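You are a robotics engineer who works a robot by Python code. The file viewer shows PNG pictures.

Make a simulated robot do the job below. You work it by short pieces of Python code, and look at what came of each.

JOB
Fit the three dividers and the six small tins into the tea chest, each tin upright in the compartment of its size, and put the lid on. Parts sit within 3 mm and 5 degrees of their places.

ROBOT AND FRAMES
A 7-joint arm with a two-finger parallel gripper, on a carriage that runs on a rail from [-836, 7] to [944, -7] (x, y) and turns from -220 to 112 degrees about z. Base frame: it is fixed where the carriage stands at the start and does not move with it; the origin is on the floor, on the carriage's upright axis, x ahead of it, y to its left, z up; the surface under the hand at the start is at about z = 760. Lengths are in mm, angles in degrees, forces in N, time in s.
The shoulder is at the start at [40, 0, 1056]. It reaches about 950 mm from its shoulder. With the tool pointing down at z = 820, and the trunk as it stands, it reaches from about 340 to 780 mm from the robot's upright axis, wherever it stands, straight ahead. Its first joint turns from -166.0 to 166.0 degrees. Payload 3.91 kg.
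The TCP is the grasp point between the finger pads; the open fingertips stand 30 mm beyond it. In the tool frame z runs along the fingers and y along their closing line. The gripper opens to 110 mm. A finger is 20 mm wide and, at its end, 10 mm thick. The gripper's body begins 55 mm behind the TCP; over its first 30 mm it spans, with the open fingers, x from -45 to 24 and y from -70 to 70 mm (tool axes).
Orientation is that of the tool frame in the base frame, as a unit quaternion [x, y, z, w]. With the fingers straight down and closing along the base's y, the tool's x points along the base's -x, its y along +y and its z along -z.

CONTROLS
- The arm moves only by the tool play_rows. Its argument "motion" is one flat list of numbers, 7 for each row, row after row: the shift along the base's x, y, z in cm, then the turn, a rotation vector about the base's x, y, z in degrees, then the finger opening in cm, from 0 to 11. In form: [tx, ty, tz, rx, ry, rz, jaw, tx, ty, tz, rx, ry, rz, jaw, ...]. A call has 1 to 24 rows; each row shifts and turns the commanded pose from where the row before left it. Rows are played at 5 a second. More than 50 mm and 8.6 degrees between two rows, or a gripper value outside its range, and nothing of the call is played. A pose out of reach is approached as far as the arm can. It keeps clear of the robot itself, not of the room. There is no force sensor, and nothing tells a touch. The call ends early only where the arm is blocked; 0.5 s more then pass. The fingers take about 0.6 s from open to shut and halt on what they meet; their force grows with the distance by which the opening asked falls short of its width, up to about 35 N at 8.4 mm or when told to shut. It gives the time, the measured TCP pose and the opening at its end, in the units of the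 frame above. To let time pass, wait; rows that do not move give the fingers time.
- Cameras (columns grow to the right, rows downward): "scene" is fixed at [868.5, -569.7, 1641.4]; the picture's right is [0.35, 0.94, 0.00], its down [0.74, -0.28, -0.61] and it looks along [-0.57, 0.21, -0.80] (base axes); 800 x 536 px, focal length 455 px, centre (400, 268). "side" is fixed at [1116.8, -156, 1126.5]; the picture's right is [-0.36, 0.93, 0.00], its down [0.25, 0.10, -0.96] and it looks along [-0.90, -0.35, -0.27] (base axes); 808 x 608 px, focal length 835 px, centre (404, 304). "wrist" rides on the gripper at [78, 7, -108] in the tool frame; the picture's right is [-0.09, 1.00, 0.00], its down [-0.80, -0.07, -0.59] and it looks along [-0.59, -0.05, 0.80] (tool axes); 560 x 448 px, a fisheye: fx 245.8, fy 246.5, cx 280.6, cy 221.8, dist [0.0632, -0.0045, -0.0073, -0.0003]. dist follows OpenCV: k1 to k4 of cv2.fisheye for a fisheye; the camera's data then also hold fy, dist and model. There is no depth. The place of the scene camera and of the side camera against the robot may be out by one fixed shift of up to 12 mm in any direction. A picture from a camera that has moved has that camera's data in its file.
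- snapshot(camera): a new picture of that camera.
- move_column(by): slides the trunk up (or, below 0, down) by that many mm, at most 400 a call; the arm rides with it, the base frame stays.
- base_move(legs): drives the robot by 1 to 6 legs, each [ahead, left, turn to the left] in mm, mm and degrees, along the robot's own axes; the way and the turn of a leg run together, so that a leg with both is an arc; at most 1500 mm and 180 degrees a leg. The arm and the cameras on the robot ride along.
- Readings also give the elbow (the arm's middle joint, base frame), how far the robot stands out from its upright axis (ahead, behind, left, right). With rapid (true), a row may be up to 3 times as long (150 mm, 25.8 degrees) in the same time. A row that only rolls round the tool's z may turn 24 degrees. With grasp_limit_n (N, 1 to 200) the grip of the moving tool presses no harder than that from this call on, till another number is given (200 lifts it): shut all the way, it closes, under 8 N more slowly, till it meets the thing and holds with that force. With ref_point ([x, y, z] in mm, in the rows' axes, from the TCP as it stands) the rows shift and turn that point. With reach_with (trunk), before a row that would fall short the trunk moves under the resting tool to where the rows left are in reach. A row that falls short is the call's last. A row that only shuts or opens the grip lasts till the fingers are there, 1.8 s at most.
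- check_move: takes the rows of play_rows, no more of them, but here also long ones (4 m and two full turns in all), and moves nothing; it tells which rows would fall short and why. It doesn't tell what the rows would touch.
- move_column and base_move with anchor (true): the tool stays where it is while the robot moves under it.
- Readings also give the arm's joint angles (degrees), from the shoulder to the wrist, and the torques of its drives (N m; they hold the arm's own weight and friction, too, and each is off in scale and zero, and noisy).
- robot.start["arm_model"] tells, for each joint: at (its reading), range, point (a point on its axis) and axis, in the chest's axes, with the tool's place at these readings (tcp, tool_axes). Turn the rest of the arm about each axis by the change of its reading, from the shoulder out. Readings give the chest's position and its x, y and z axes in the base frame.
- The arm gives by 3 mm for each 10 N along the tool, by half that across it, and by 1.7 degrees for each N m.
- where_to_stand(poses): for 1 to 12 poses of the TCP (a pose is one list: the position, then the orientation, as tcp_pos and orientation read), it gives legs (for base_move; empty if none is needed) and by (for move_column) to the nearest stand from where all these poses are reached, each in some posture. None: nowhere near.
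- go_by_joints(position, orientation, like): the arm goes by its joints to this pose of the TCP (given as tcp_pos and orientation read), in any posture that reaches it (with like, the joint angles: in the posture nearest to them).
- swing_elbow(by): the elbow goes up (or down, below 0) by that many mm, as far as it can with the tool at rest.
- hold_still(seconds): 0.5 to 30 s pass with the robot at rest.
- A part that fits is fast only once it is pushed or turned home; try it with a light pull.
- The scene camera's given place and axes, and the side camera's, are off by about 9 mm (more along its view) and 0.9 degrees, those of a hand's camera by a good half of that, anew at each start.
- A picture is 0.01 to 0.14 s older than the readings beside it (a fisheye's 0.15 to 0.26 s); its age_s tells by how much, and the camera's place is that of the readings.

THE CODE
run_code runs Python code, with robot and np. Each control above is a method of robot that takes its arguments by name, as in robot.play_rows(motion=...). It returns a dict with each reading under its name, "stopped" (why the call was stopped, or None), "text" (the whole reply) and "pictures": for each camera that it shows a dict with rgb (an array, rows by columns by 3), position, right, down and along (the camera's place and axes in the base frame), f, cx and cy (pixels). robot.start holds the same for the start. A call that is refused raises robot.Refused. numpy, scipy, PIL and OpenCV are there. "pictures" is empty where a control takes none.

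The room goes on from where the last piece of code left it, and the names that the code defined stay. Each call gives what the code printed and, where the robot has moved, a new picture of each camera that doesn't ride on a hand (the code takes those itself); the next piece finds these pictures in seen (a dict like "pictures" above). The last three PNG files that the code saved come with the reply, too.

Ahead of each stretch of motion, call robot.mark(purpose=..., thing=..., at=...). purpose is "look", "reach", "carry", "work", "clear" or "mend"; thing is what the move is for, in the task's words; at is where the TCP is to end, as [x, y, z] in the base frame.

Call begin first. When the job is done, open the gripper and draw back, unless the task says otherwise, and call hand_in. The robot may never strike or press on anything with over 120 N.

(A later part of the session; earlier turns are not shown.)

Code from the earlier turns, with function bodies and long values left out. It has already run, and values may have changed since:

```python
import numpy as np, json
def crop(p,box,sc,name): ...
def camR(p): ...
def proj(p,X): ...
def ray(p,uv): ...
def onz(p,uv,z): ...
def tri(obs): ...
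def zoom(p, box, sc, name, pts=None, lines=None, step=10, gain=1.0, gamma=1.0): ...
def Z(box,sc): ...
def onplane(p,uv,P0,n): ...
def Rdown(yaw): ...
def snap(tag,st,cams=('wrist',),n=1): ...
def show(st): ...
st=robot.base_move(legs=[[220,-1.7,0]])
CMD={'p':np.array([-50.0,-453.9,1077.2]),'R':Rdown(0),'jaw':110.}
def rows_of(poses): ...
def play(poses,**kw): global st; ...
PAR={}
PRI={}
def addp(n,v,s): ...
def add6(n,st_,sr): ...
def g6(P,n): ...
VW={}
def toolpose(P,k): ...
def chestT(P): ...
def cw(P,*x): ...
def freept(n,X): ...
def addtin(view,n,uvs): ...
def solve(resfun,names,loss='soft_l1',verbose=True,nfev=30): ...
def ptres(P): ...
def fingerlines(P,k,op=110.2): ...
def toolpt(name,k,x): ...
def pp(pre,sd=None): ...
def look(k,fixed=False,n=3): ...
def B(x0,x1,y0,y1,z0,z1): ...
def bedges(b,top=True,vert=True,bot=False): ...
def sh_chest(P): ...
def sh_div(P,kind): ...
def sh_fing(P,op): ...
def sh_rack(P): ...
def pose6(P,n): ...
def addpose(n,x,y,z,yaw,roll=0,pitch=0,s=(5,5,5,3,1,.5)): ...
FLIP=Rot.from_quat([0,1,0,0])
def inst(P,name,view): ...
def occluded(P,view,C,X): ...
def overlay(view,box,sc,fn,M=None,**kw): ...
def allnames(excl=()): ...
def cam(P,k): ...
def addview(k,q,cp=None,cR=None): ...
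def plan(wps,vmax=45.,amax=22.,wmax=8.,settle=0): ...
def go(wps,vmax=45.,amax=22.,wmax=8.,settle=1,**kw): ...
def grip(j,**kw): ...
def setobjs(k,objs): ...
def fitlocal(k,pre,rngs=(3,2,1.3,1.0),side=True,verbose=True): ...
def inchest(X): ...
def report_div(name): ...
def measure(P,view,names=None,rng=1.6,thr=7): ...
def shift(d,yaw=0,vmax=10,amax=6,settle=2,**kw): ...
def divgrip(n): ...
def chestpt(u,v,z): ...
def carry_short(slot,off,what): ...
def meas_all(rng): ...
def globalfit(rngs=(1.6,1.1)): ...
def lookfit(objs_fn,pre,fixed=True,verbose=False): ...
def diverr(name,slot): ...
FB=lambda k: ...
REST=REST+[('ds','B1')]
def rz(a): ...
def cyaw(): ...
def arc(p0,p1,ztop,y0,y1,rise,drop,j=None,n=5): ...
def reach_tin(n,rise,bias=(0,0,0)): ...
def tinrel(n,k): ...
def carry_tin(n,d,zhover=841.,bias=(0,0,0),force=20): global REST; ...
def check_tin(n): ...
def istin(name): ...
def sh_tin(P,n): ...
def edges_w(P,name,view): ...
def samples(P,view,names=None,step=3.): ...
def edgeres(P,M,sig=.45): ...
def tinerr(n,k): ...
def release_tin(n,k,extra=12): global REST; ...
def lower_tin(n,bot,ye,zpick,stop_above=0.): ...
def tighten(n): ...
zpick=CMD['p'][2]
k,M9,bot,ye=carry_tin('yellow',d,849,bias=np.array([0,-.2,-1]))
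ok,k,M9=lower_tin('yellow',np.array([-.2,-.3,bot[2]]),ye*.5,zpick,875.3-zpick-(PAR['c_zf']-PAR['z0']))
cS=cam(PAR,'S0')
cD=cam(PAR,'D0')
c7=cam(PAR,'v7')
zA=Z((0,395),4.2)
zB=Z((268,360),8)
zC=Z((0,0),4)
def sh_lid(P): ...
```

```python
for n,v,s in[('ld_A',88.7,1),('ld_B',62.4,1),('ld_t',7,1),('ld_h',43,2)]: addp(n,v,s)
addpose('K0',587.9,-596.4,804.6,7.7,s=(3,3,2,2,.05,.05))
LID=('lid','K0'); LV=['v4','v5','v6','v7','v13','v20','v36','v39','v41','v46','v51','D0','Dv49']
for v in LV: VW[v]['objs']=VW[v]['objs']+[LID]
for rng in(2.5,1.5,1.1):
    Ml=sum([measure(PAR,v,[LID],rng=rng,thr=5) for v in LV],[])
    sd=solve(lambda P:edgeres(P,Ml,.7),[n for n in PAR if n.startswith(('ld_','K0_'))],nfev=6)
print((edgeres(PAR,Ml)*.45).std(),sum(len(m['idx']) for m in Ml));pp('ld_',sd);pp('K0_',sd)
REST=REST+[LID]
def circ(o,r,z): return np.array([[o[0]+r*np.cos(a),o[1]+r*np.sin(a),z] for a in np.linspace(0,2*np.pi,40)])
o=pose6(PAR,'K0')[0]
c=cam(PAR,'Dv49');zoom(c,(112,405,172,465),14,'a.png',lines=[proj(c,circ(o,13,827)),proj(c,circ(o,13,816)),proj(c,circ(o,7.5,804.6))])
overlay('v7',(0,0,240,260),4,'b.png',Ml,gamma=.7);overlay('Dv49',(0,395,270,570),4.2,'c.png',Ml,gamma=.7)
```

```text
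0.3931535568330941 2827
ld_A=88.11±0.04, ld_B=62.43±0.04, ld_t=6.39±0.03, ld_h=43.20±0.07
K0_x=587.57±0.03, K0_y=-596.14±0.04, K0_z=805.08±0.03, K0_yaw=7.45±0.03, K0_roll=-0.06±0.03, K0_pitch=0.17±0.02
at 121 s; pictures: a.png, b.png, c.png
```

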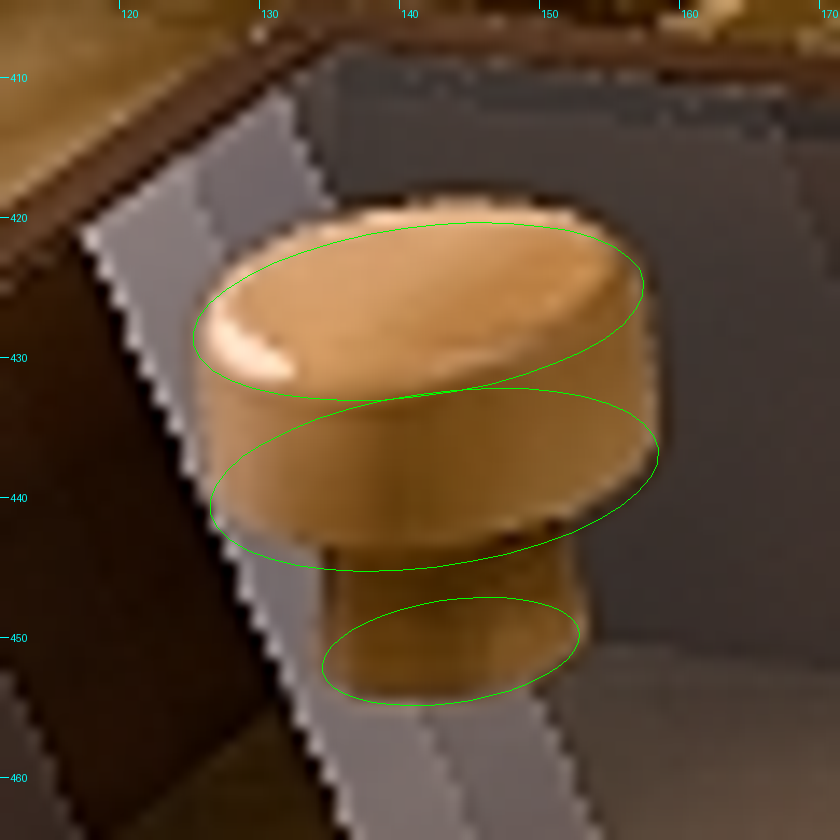

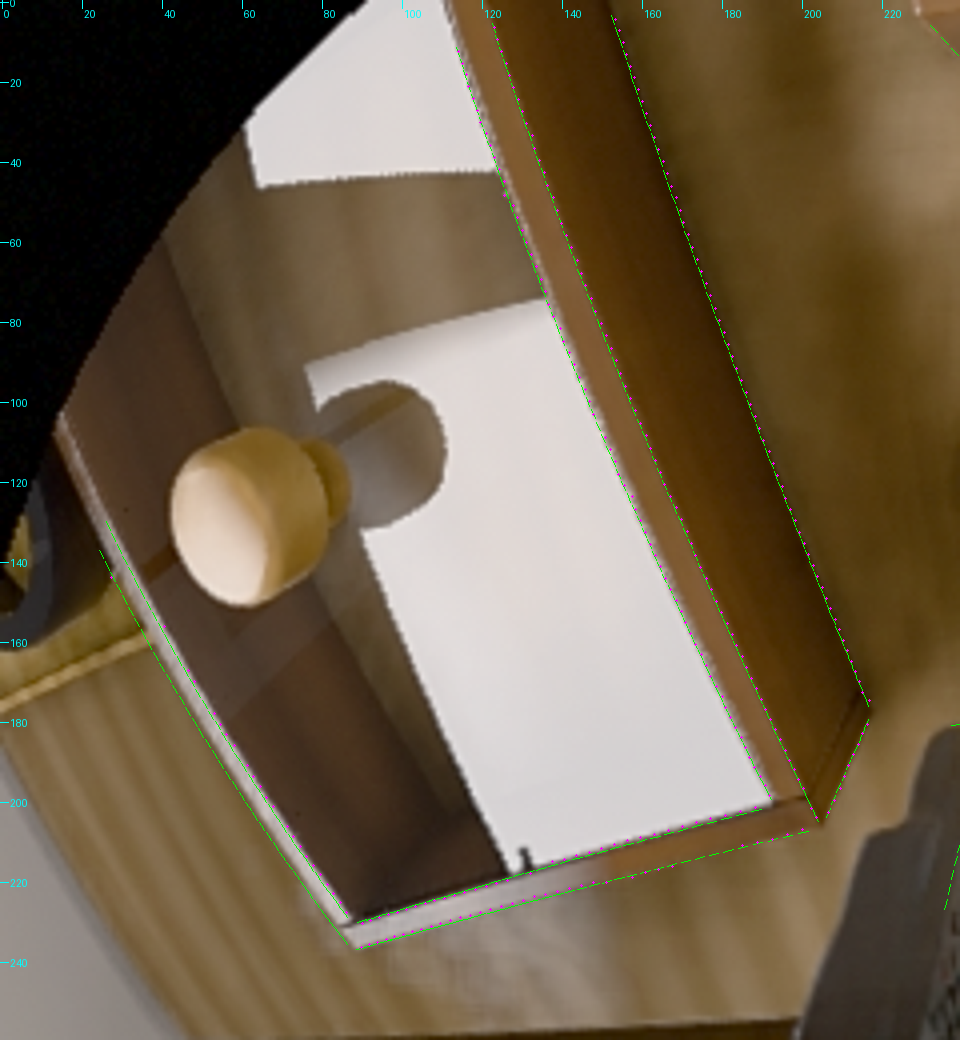

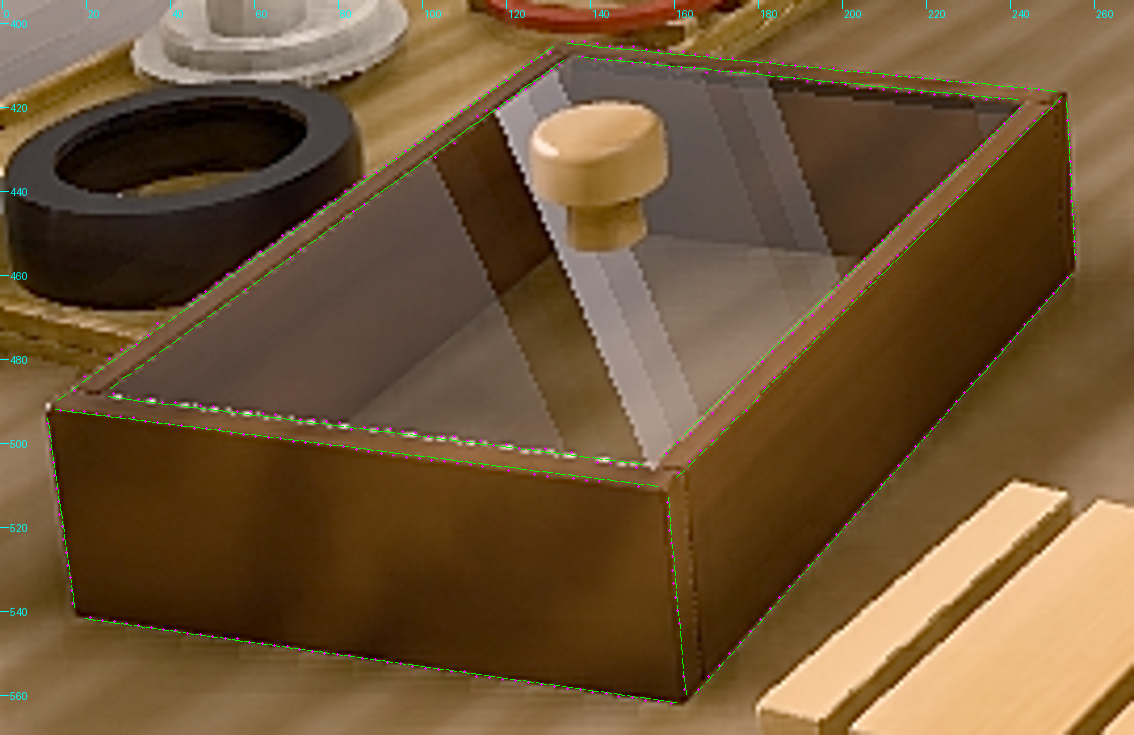

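```python
o=pose6(PAR,'K0')[0]; g=np.array([o[0]+.8,o[1]+.3,838.5]); psi=PAR['K0_yaw']-90
robot.mark(purpose='reach',thing='lid',at=[float(x) for x in g])
go(arc(CMD['p'],g,898,cyaw(),psi,14,32,44),vmax=38,amax=12,wmax=8.3,settle=2)
k,M9=lookfit(lambda k:REST,[],verbose=True)
tp,tR=toolpose(PAR,k);H=tR*FLIP;o,R=pose6(PAR,'K0');dL=H.inv().apply(o-tp);eL=(H.inv()*R).as_euler('xyz',degrees=True);print(dL,eL,tp-CMD['p'],st['joint angles'])
c=cam(PAR,k)
overlay(k,(60,0,500,270),2.6,'a.png',M9,gamma=.8);zoom(VW['D'+k],(275,330,495,530),5,'b.png')
zoom(c,(215,140,335,260),8,'c.png',lines=[proj(c,circ(o,13,828.5)),proj(c,circ(o,13,817.5))])
```

```text
t 123.2 tcp [585.3, -595.5, 839.9] err [-3.07  0.34  1.4 ] [ 0.1  -0.24 -0.16] open 44.2 stop None
v55 481 rms 0.261
v55_tx=-0.67±0.16, v55_rx=-0.47±0.06, v55_ty=1.09±0.05, v55_ry=0.06±0.10, v55_tz=1.04±0.08, v55_rz=-0.12±0.03
[  1.46   1.53 -35.85] [ 0.44  0.2  90.31] [-2.56  1.26  2.41] [59.6, 61.5, -3.4, 60.6, 3.7, 57.9, 19.5]
at 123 s; pictures: scene, side, a.png, b.png, c.png
```

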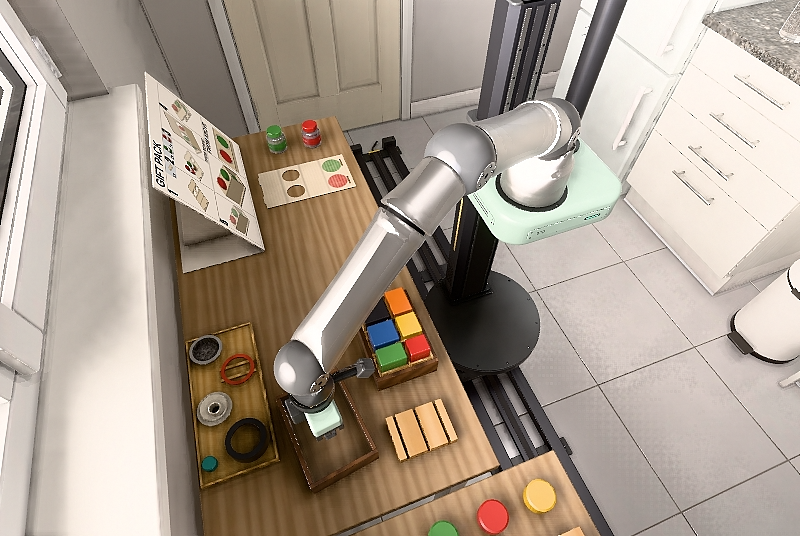

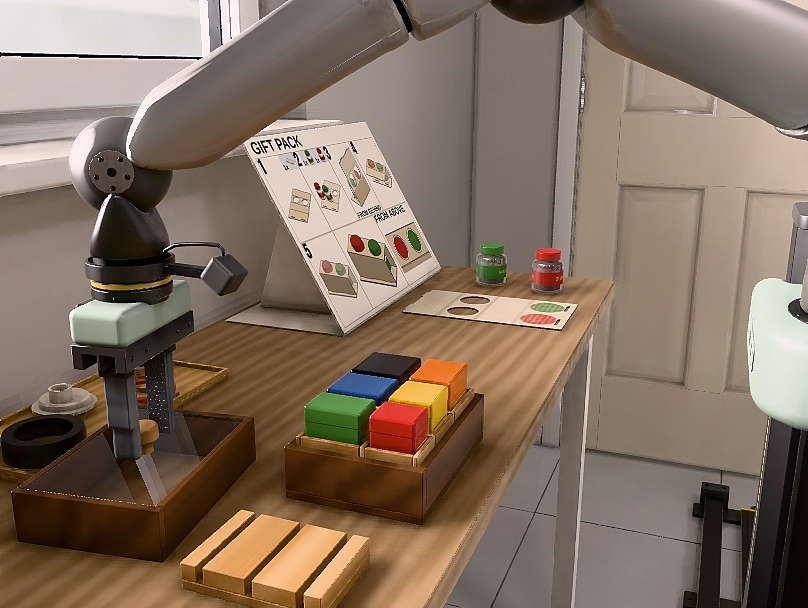

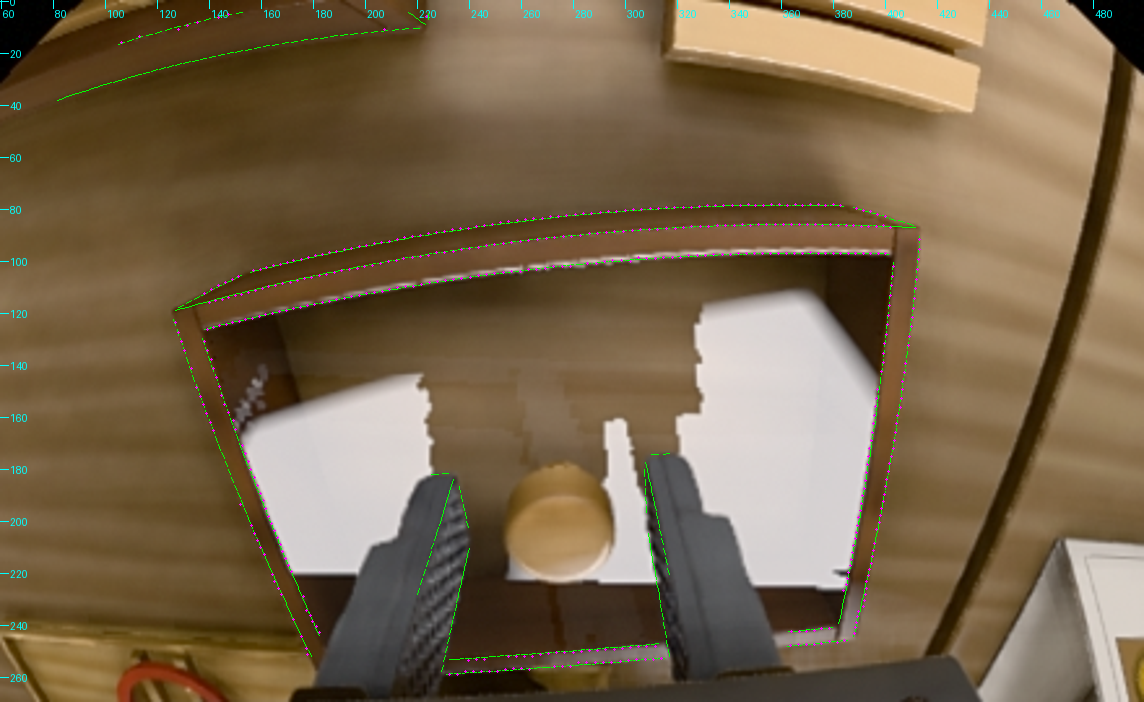

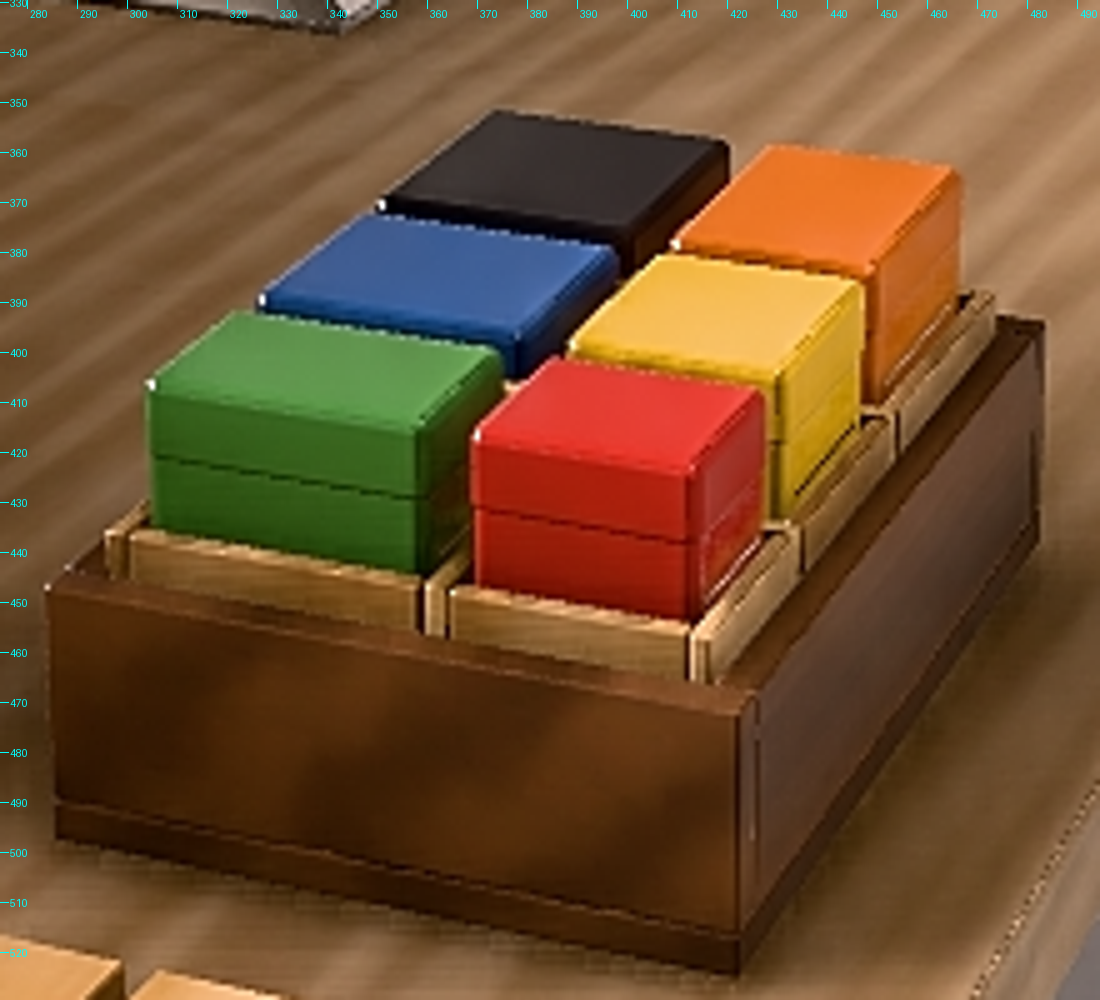

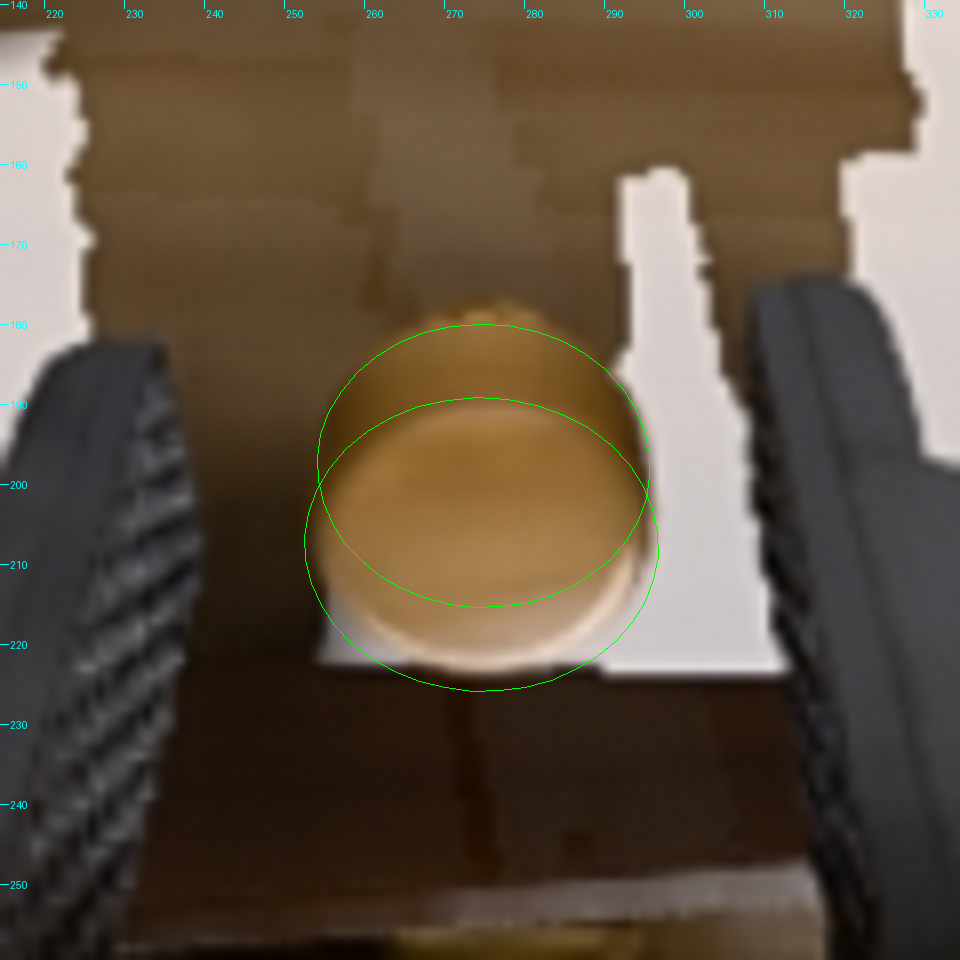

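```python
p=CMD['p']+rz(cyaw()).apply([1.1,1.4,0])
play([(p,CMD['R'],44),(p,CMD['R'],0)],grasp_limit_n=200); zpickL=CMD['p'][2]
psi=PAR['c_yaw']-90.15
tgt=chestpt(0,0,0)+[.3,-.2,0]; tgt[2]=zpickL+90
robot.mark(purpose='carry',thing='lid',at=[float(tgt[0]),float(tgt[1]),float(zpickL+47.7)])
go(arc(CMD['p'],tgt,zpickL+106,cyaw(),psi,82,9),vmax=30,amax=10,wmax=8.3,settle=2)
addpose('KH',0,0,dL[2],90.2,s=(1.5,.4,1,1.5,1,1))
REST=[o for o in REST if o!=LID]
def check_lid(verbose=False):
    k,M=lookfit(lambda k:REST+[('lid','KH',k)],['KH_'],verbose=verbose)
    _,(o,R)=inst(PAR,('lid','KH',k),None)
    bot=inchest(o+R.apply([0,0,-PAR['ld_h']])); e=(rz(-PAR['c_yaw'])*R).as_euler('xyz',degrees=True)
    print(k,'bottom centre',bot,'euler',e,'pose-cmd',toolpose(PAR,k)[0]-CMD['p']);pp('KH_'); return k,M,bot,e
k,M9,bot,e=check_lid(True)
overlay(k,(90,50,450,270),3.2,'a.png',M9,gamma=.8);overlay('D'+k,(265,300,505,530),4.6,'b.png',M9,gamma=.8)
```

```text
t 124.1 tcp [588.4, -598.1, 839.9] err [-1.5  -1.36  1.4 ] [-0.07 -0.25 -0.16] open 24.6 stop None
t 127.3 tcp [460.5, -419.1, 929.4] err [-1.71  0.49  0.9 ] [ 0.08 -0.08  0.01] open 24.6 stop None
v56 971 rms 0.402
v56_tx=-0.34±0.18, v56_rx=-0.18±0.05, v56_ty=0.30±0.10, v56_ry=-0.02±0.09, v56_tz=-0.80±0.10, v56_rz=-0.14±0.05
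KH_x=0.34±0.03, KH_y=0.18±0.09, KH_z=-35.76±0.06, KH_yaw=90.10±0.03, KH_roll=0.34±0.05, KH_pitch=0.41±0.09
v56 bottom centre [ -0.95  -0.4  850.16] euler [ 0.13  0.24 -0.25] pose-cmd [-1.36  0.17  0.61]
KH_x=0.34, KH_y=0.18, KH_z=-35.76, KH_yaw=90.10, KH_roll=0.34, KH_pitch=0.41
at 127 s; pictures: scene, side, a.png, b.png
```

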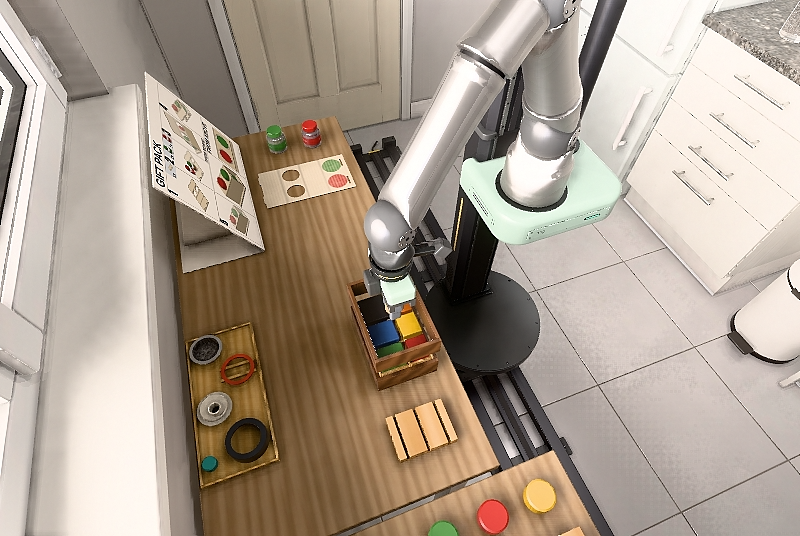

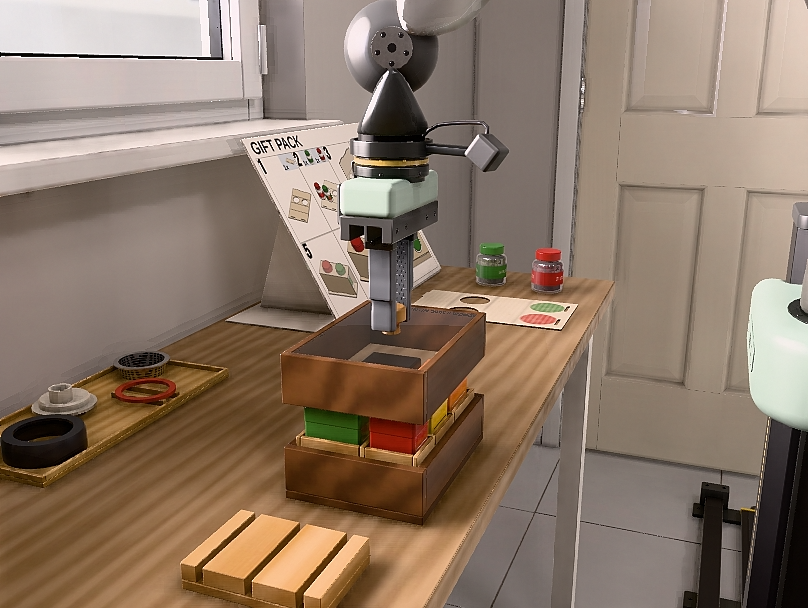

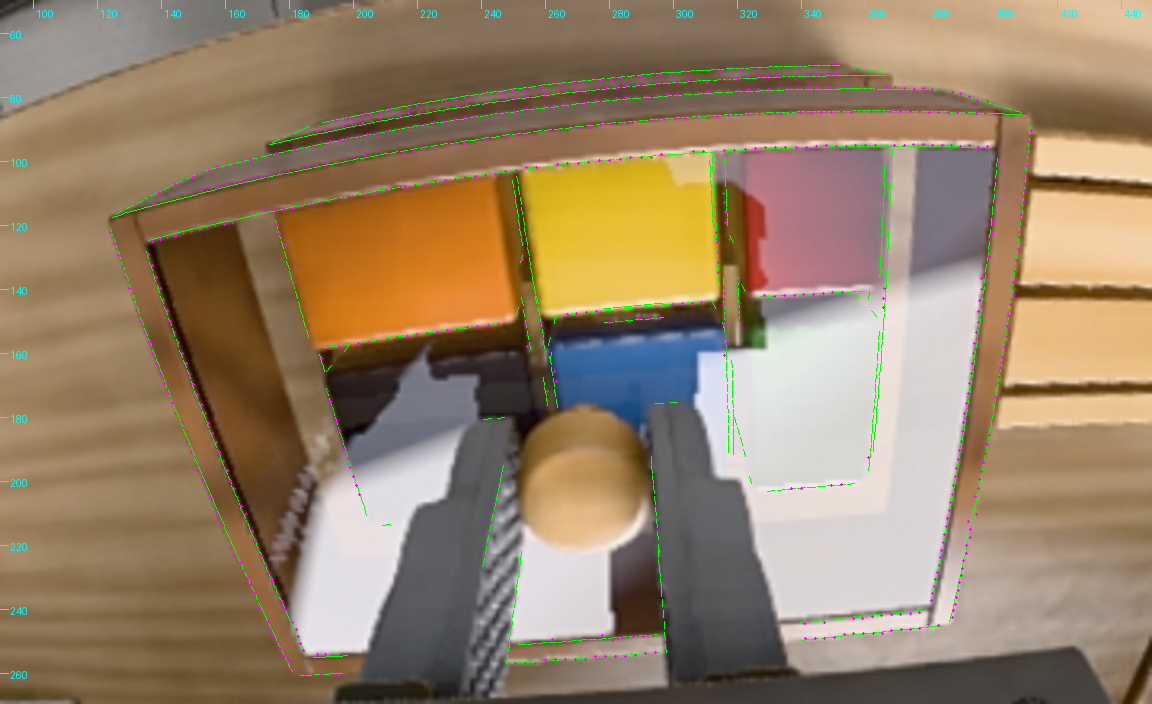

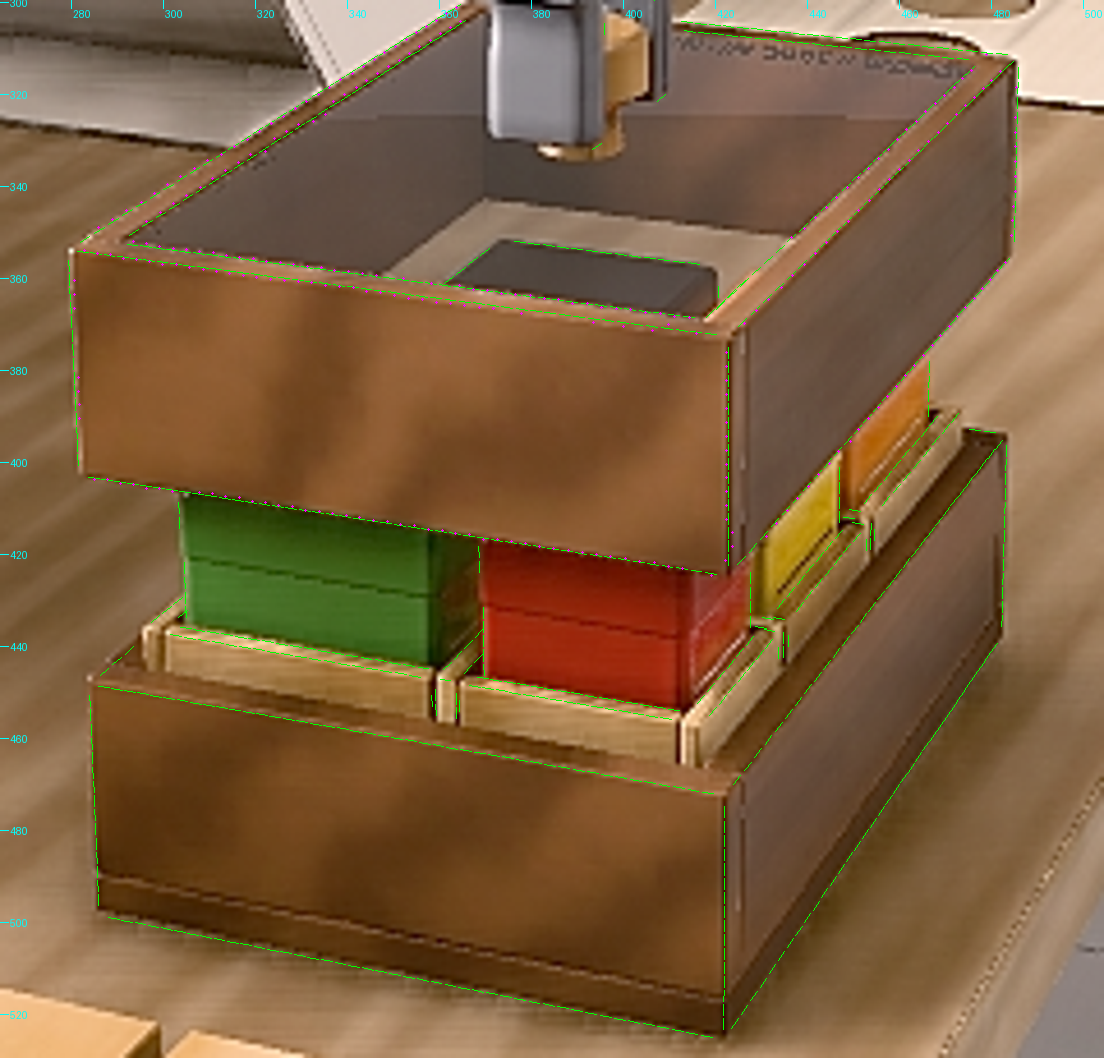

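```python
p=CMD['p']+[.9,.7,0]
go([(p+[0,0,-2],rz(.15)*CMD['R'],None),(p+[0,0,-29.3],None,None)],vmax=10,amax=3,settle=2)
k,M9,bot,e=check_lid(True)
overlay(k,(90,50,450,270),3.2,'a.png',M9,gamma=.8);overlay('D'+k,(265,320,505,530),4.6,'b.png',M9,gamma=.8);zoom(VW['D'+k],(265,320,505,530),4.6,'c.png',gamma=.8)
```

```text
t 128.9 tcp [462.2, -418.4, 898.6] err [-0.91  0.49 -0.6 ] [ 0.16 -0.16 -0.14] open 24.6 stop None
v57 922 rms 0.419
v57_tx=0.28±0.14, v57_rx=-0.19±0.05, v57_ty=0.57±0.10, v57_ry=-0.12±0.09, v57_tz=0.23±0.10, v57_rz=-0.05±0.05
KH_x=0.35±0.03, KH_y=0.48±0.09, KH_z=-35.83±0.06, KH_yaw=90.01±0.03, KH_roll=0.33±0.06, KH_pitch=0.70±0.09
v57 bottom centre [  0.99   0.65 821.04] euler [ 0.22  0.4  -0.25] pose-cmd [-0.57  0.39  0.86]
KH_x=0.35, KH_y=0.48, KH_z=-35.83, KH_yaw=90.01, KH_roll=0.33, KH_pitch=0.70
at 129 s; pictures: scene, side, a.png, b.png, c.png
```

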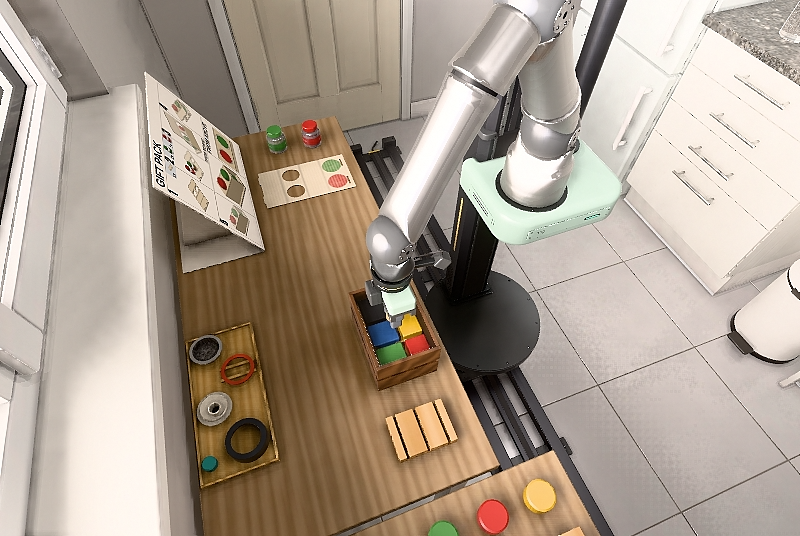

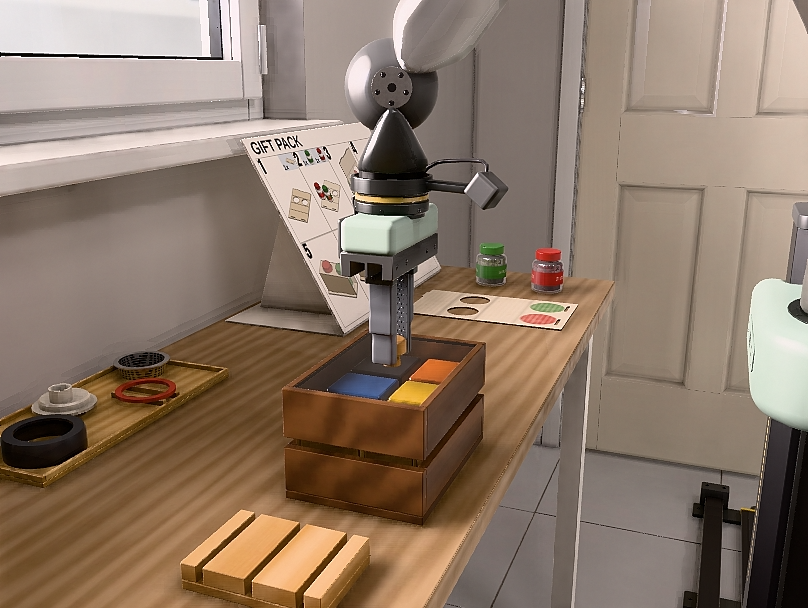

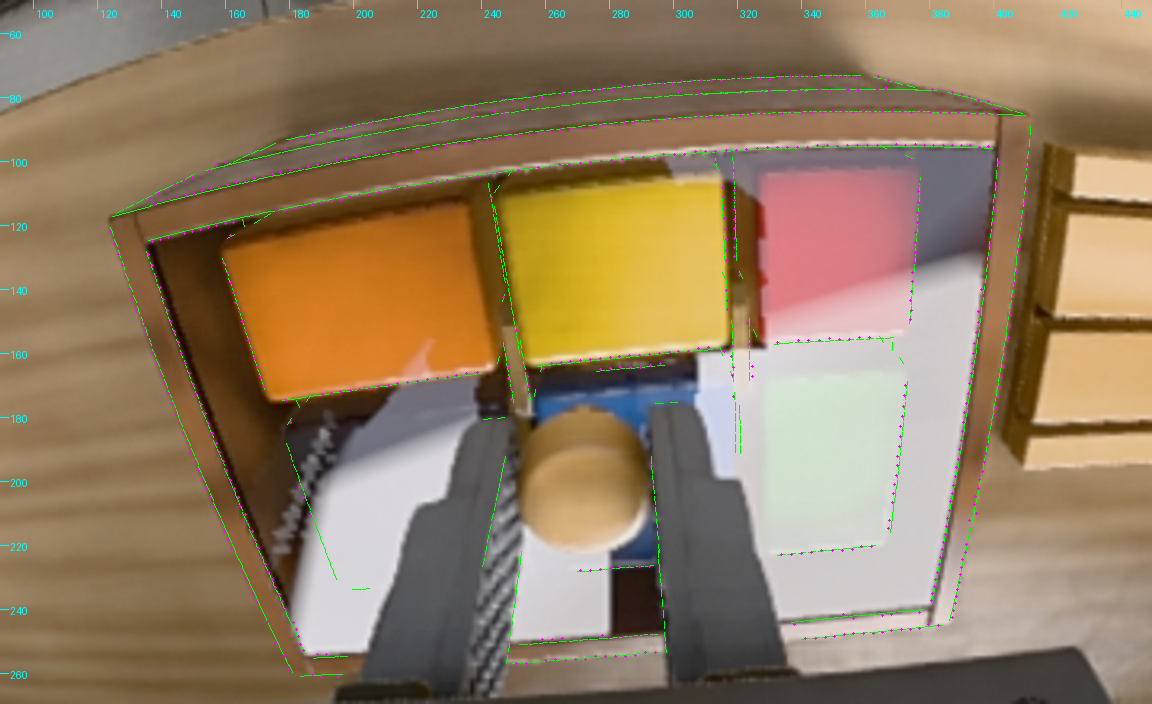

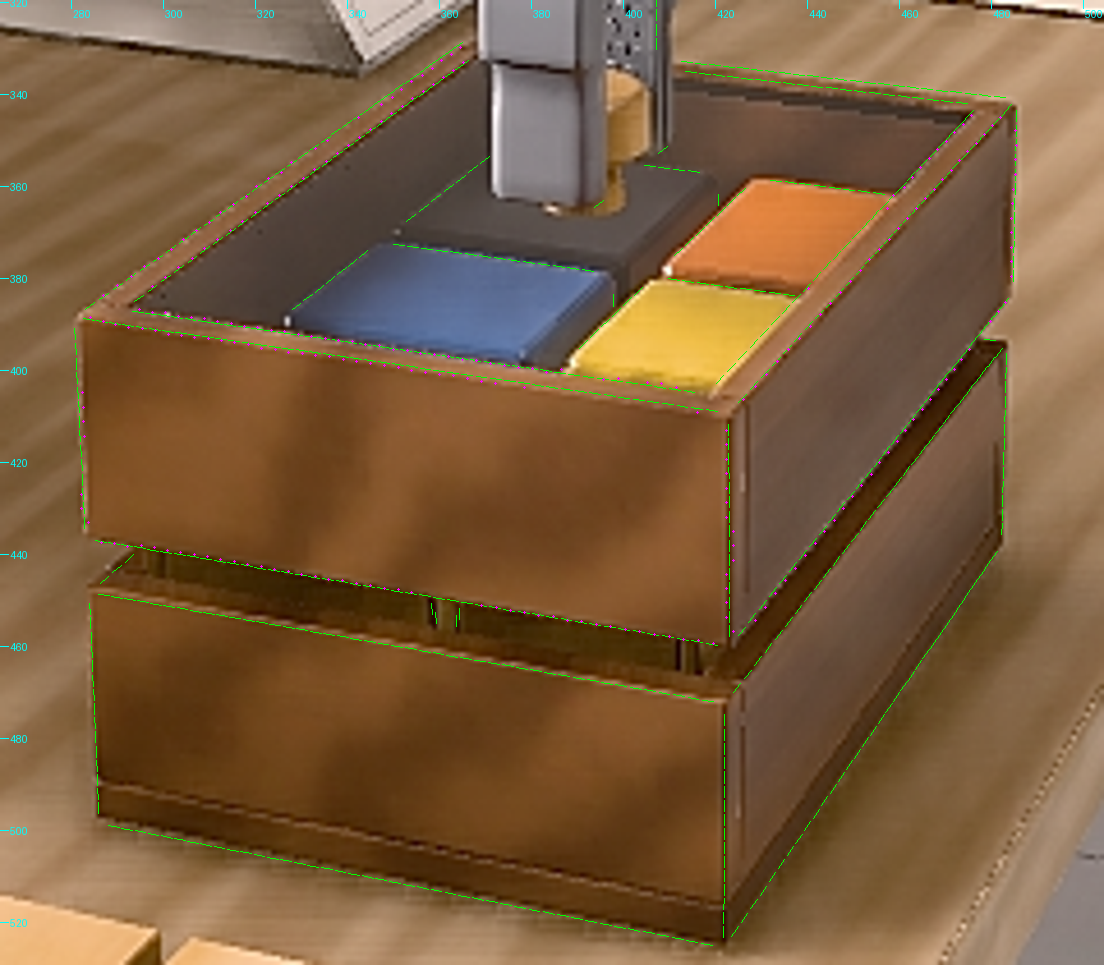

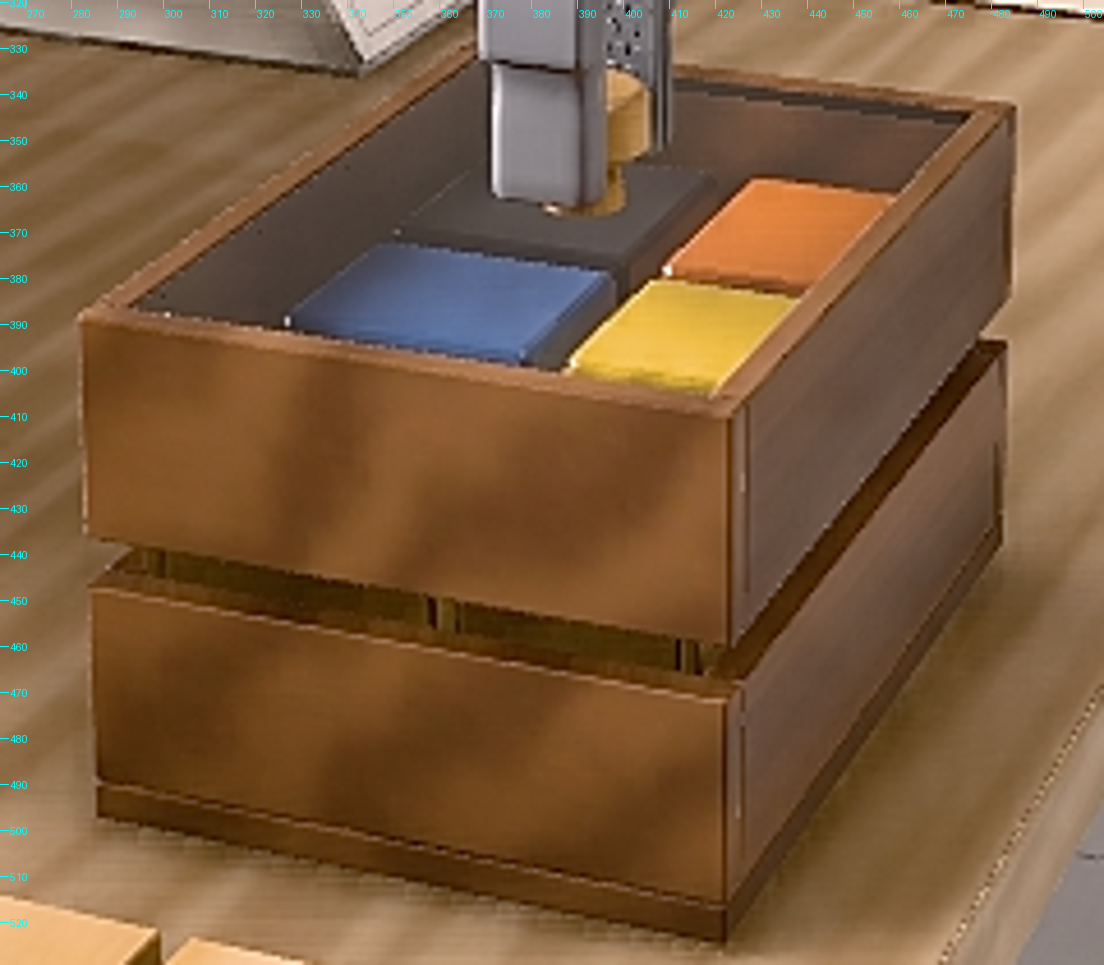

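```python
p=CMD['p']+[-.6,-.5,0]
go([(p+[0,0,-1],rz(.12)*CMD['R'],None),(p+[0,0,-7],None,None)],vmax=3,amax=1.5,settle=2)
k,M9,bot,e=check_lid(True);print(st['joint torques'])
overlay('D'+k,(265,320,505,530),4.6,'b.png',M9,gamma=.8)
```

```text
t 130.2 tcp [461.0, -418.3, 892.4] err [-1.51  1.09  0.2 ] [ 0.08 -0.08 -0.26] open 24.6 stop None
v58 965 rms 0.401
v58_tx=0.41±0.13, v58_rx=-0.23±0.05, v58_ty=-0.34±0.09, v58_ry=-0.08±0.09, v58_tz=0.91±0.09, v58_rz=-0.12±0.05
KH_x=0.42±0.03, KH_y=0.47±0.09, KH_z=-35.87±0.06, KH_yaw=90.05±0.03, KH_roll=0.08±0.06, KH_pitch=0.81±0.09
v58 bottom centre [  0.59  -0.31 814.93] euler [-0.07  0.54 -0.28] pose-cmd [-0.23  0.25  1.79]
KH_x=0.42, KH_y=0.47, KH_z=-35.87, KH_yaw=90.05, KH_roll=0.08, KH_pitch=0.81
[0.15, -23.1, -0.58, -4.39, -0.04, 0.01, 0.0]
at 130 s; pictures: scene, side, b.png
```

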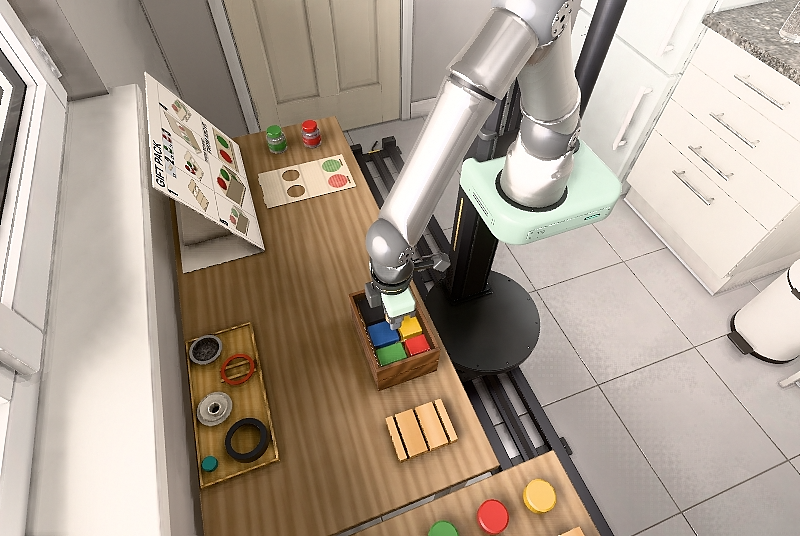

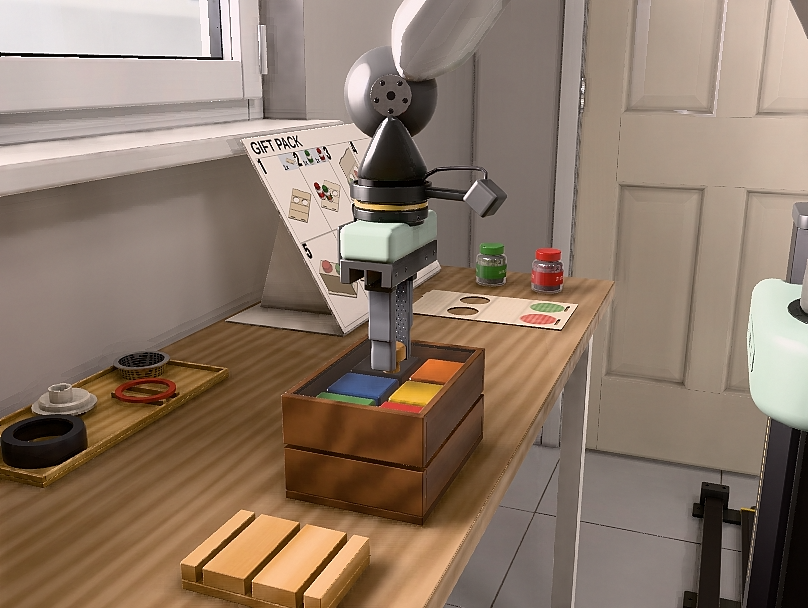

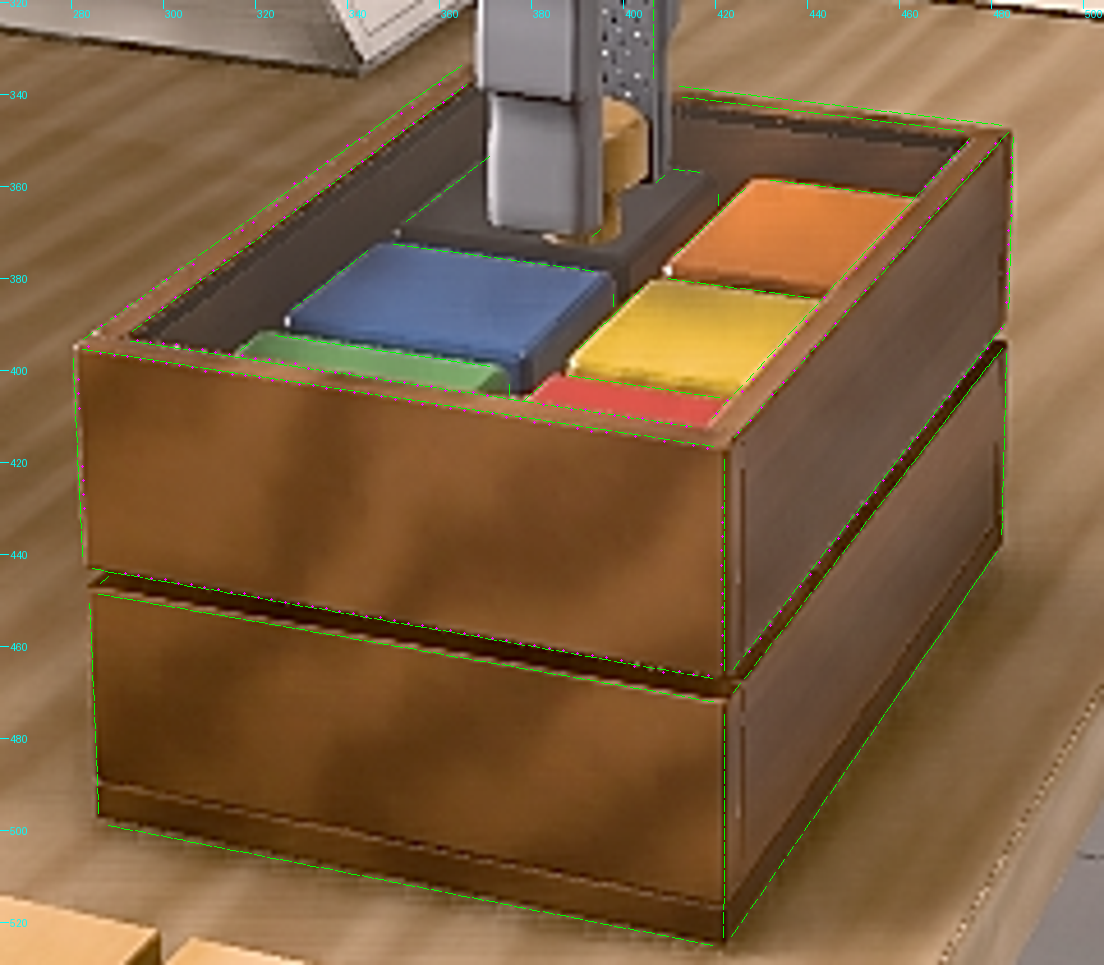

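```python
robot.mark(purpose='work',thing='lid',at=[float(CMD['p'][0]),float(CMD['p'][1]),float(CMD['p'][2]-8)])
go([(CMD['p']+[0,0,-8],None,None)],vmax=3,amax=1.5,settle=2)
k,M9,bot,e=check_lid(True);print(st['joint torques'])
zoom(VW['D'+k],(265,320,505,530),4.6,'b.png',gamma=.8)
```

```text
t 131.5 tcp [460.3, -419.6, 890.4] err [-2.21 -0.21  6.2 ] [ 0.08 -0.08 -0.26] open 24.6 stop None
v59 867 rms 0.394
v59_tx=1.00±0.12, v59_rx=-0.01±0.06, v59_ty=0.21±0.09, v59_ry=-0.14±0.09, v59_tz=-0.02±0.09, v59_rz=-0.07±0.04
KH_x=0.47±0.03, KH_y=0.51±0.09, KH_z=-35.88±0.06, KH_yaw=90.09±0.03, KH_roll=0.04±0.06, KH_pitch=0.92±0.09
v59 bottom centre [  0.63  -0.77 811.17] euler [-0.02  0.5  -0.17] pose-cmd [-0.37 -0.24  6.04]
KH_x=0.47, KH_y=0.51, KH_z=-35.88, KH_yaw=90.09, KH_roll=0.04, KH_pitch=0.92
[-0.04, -16.78, -0.64, -2.62, -0.13, -0.33, 0.1]
at 132 s; pictures: scene, side, b.png
```

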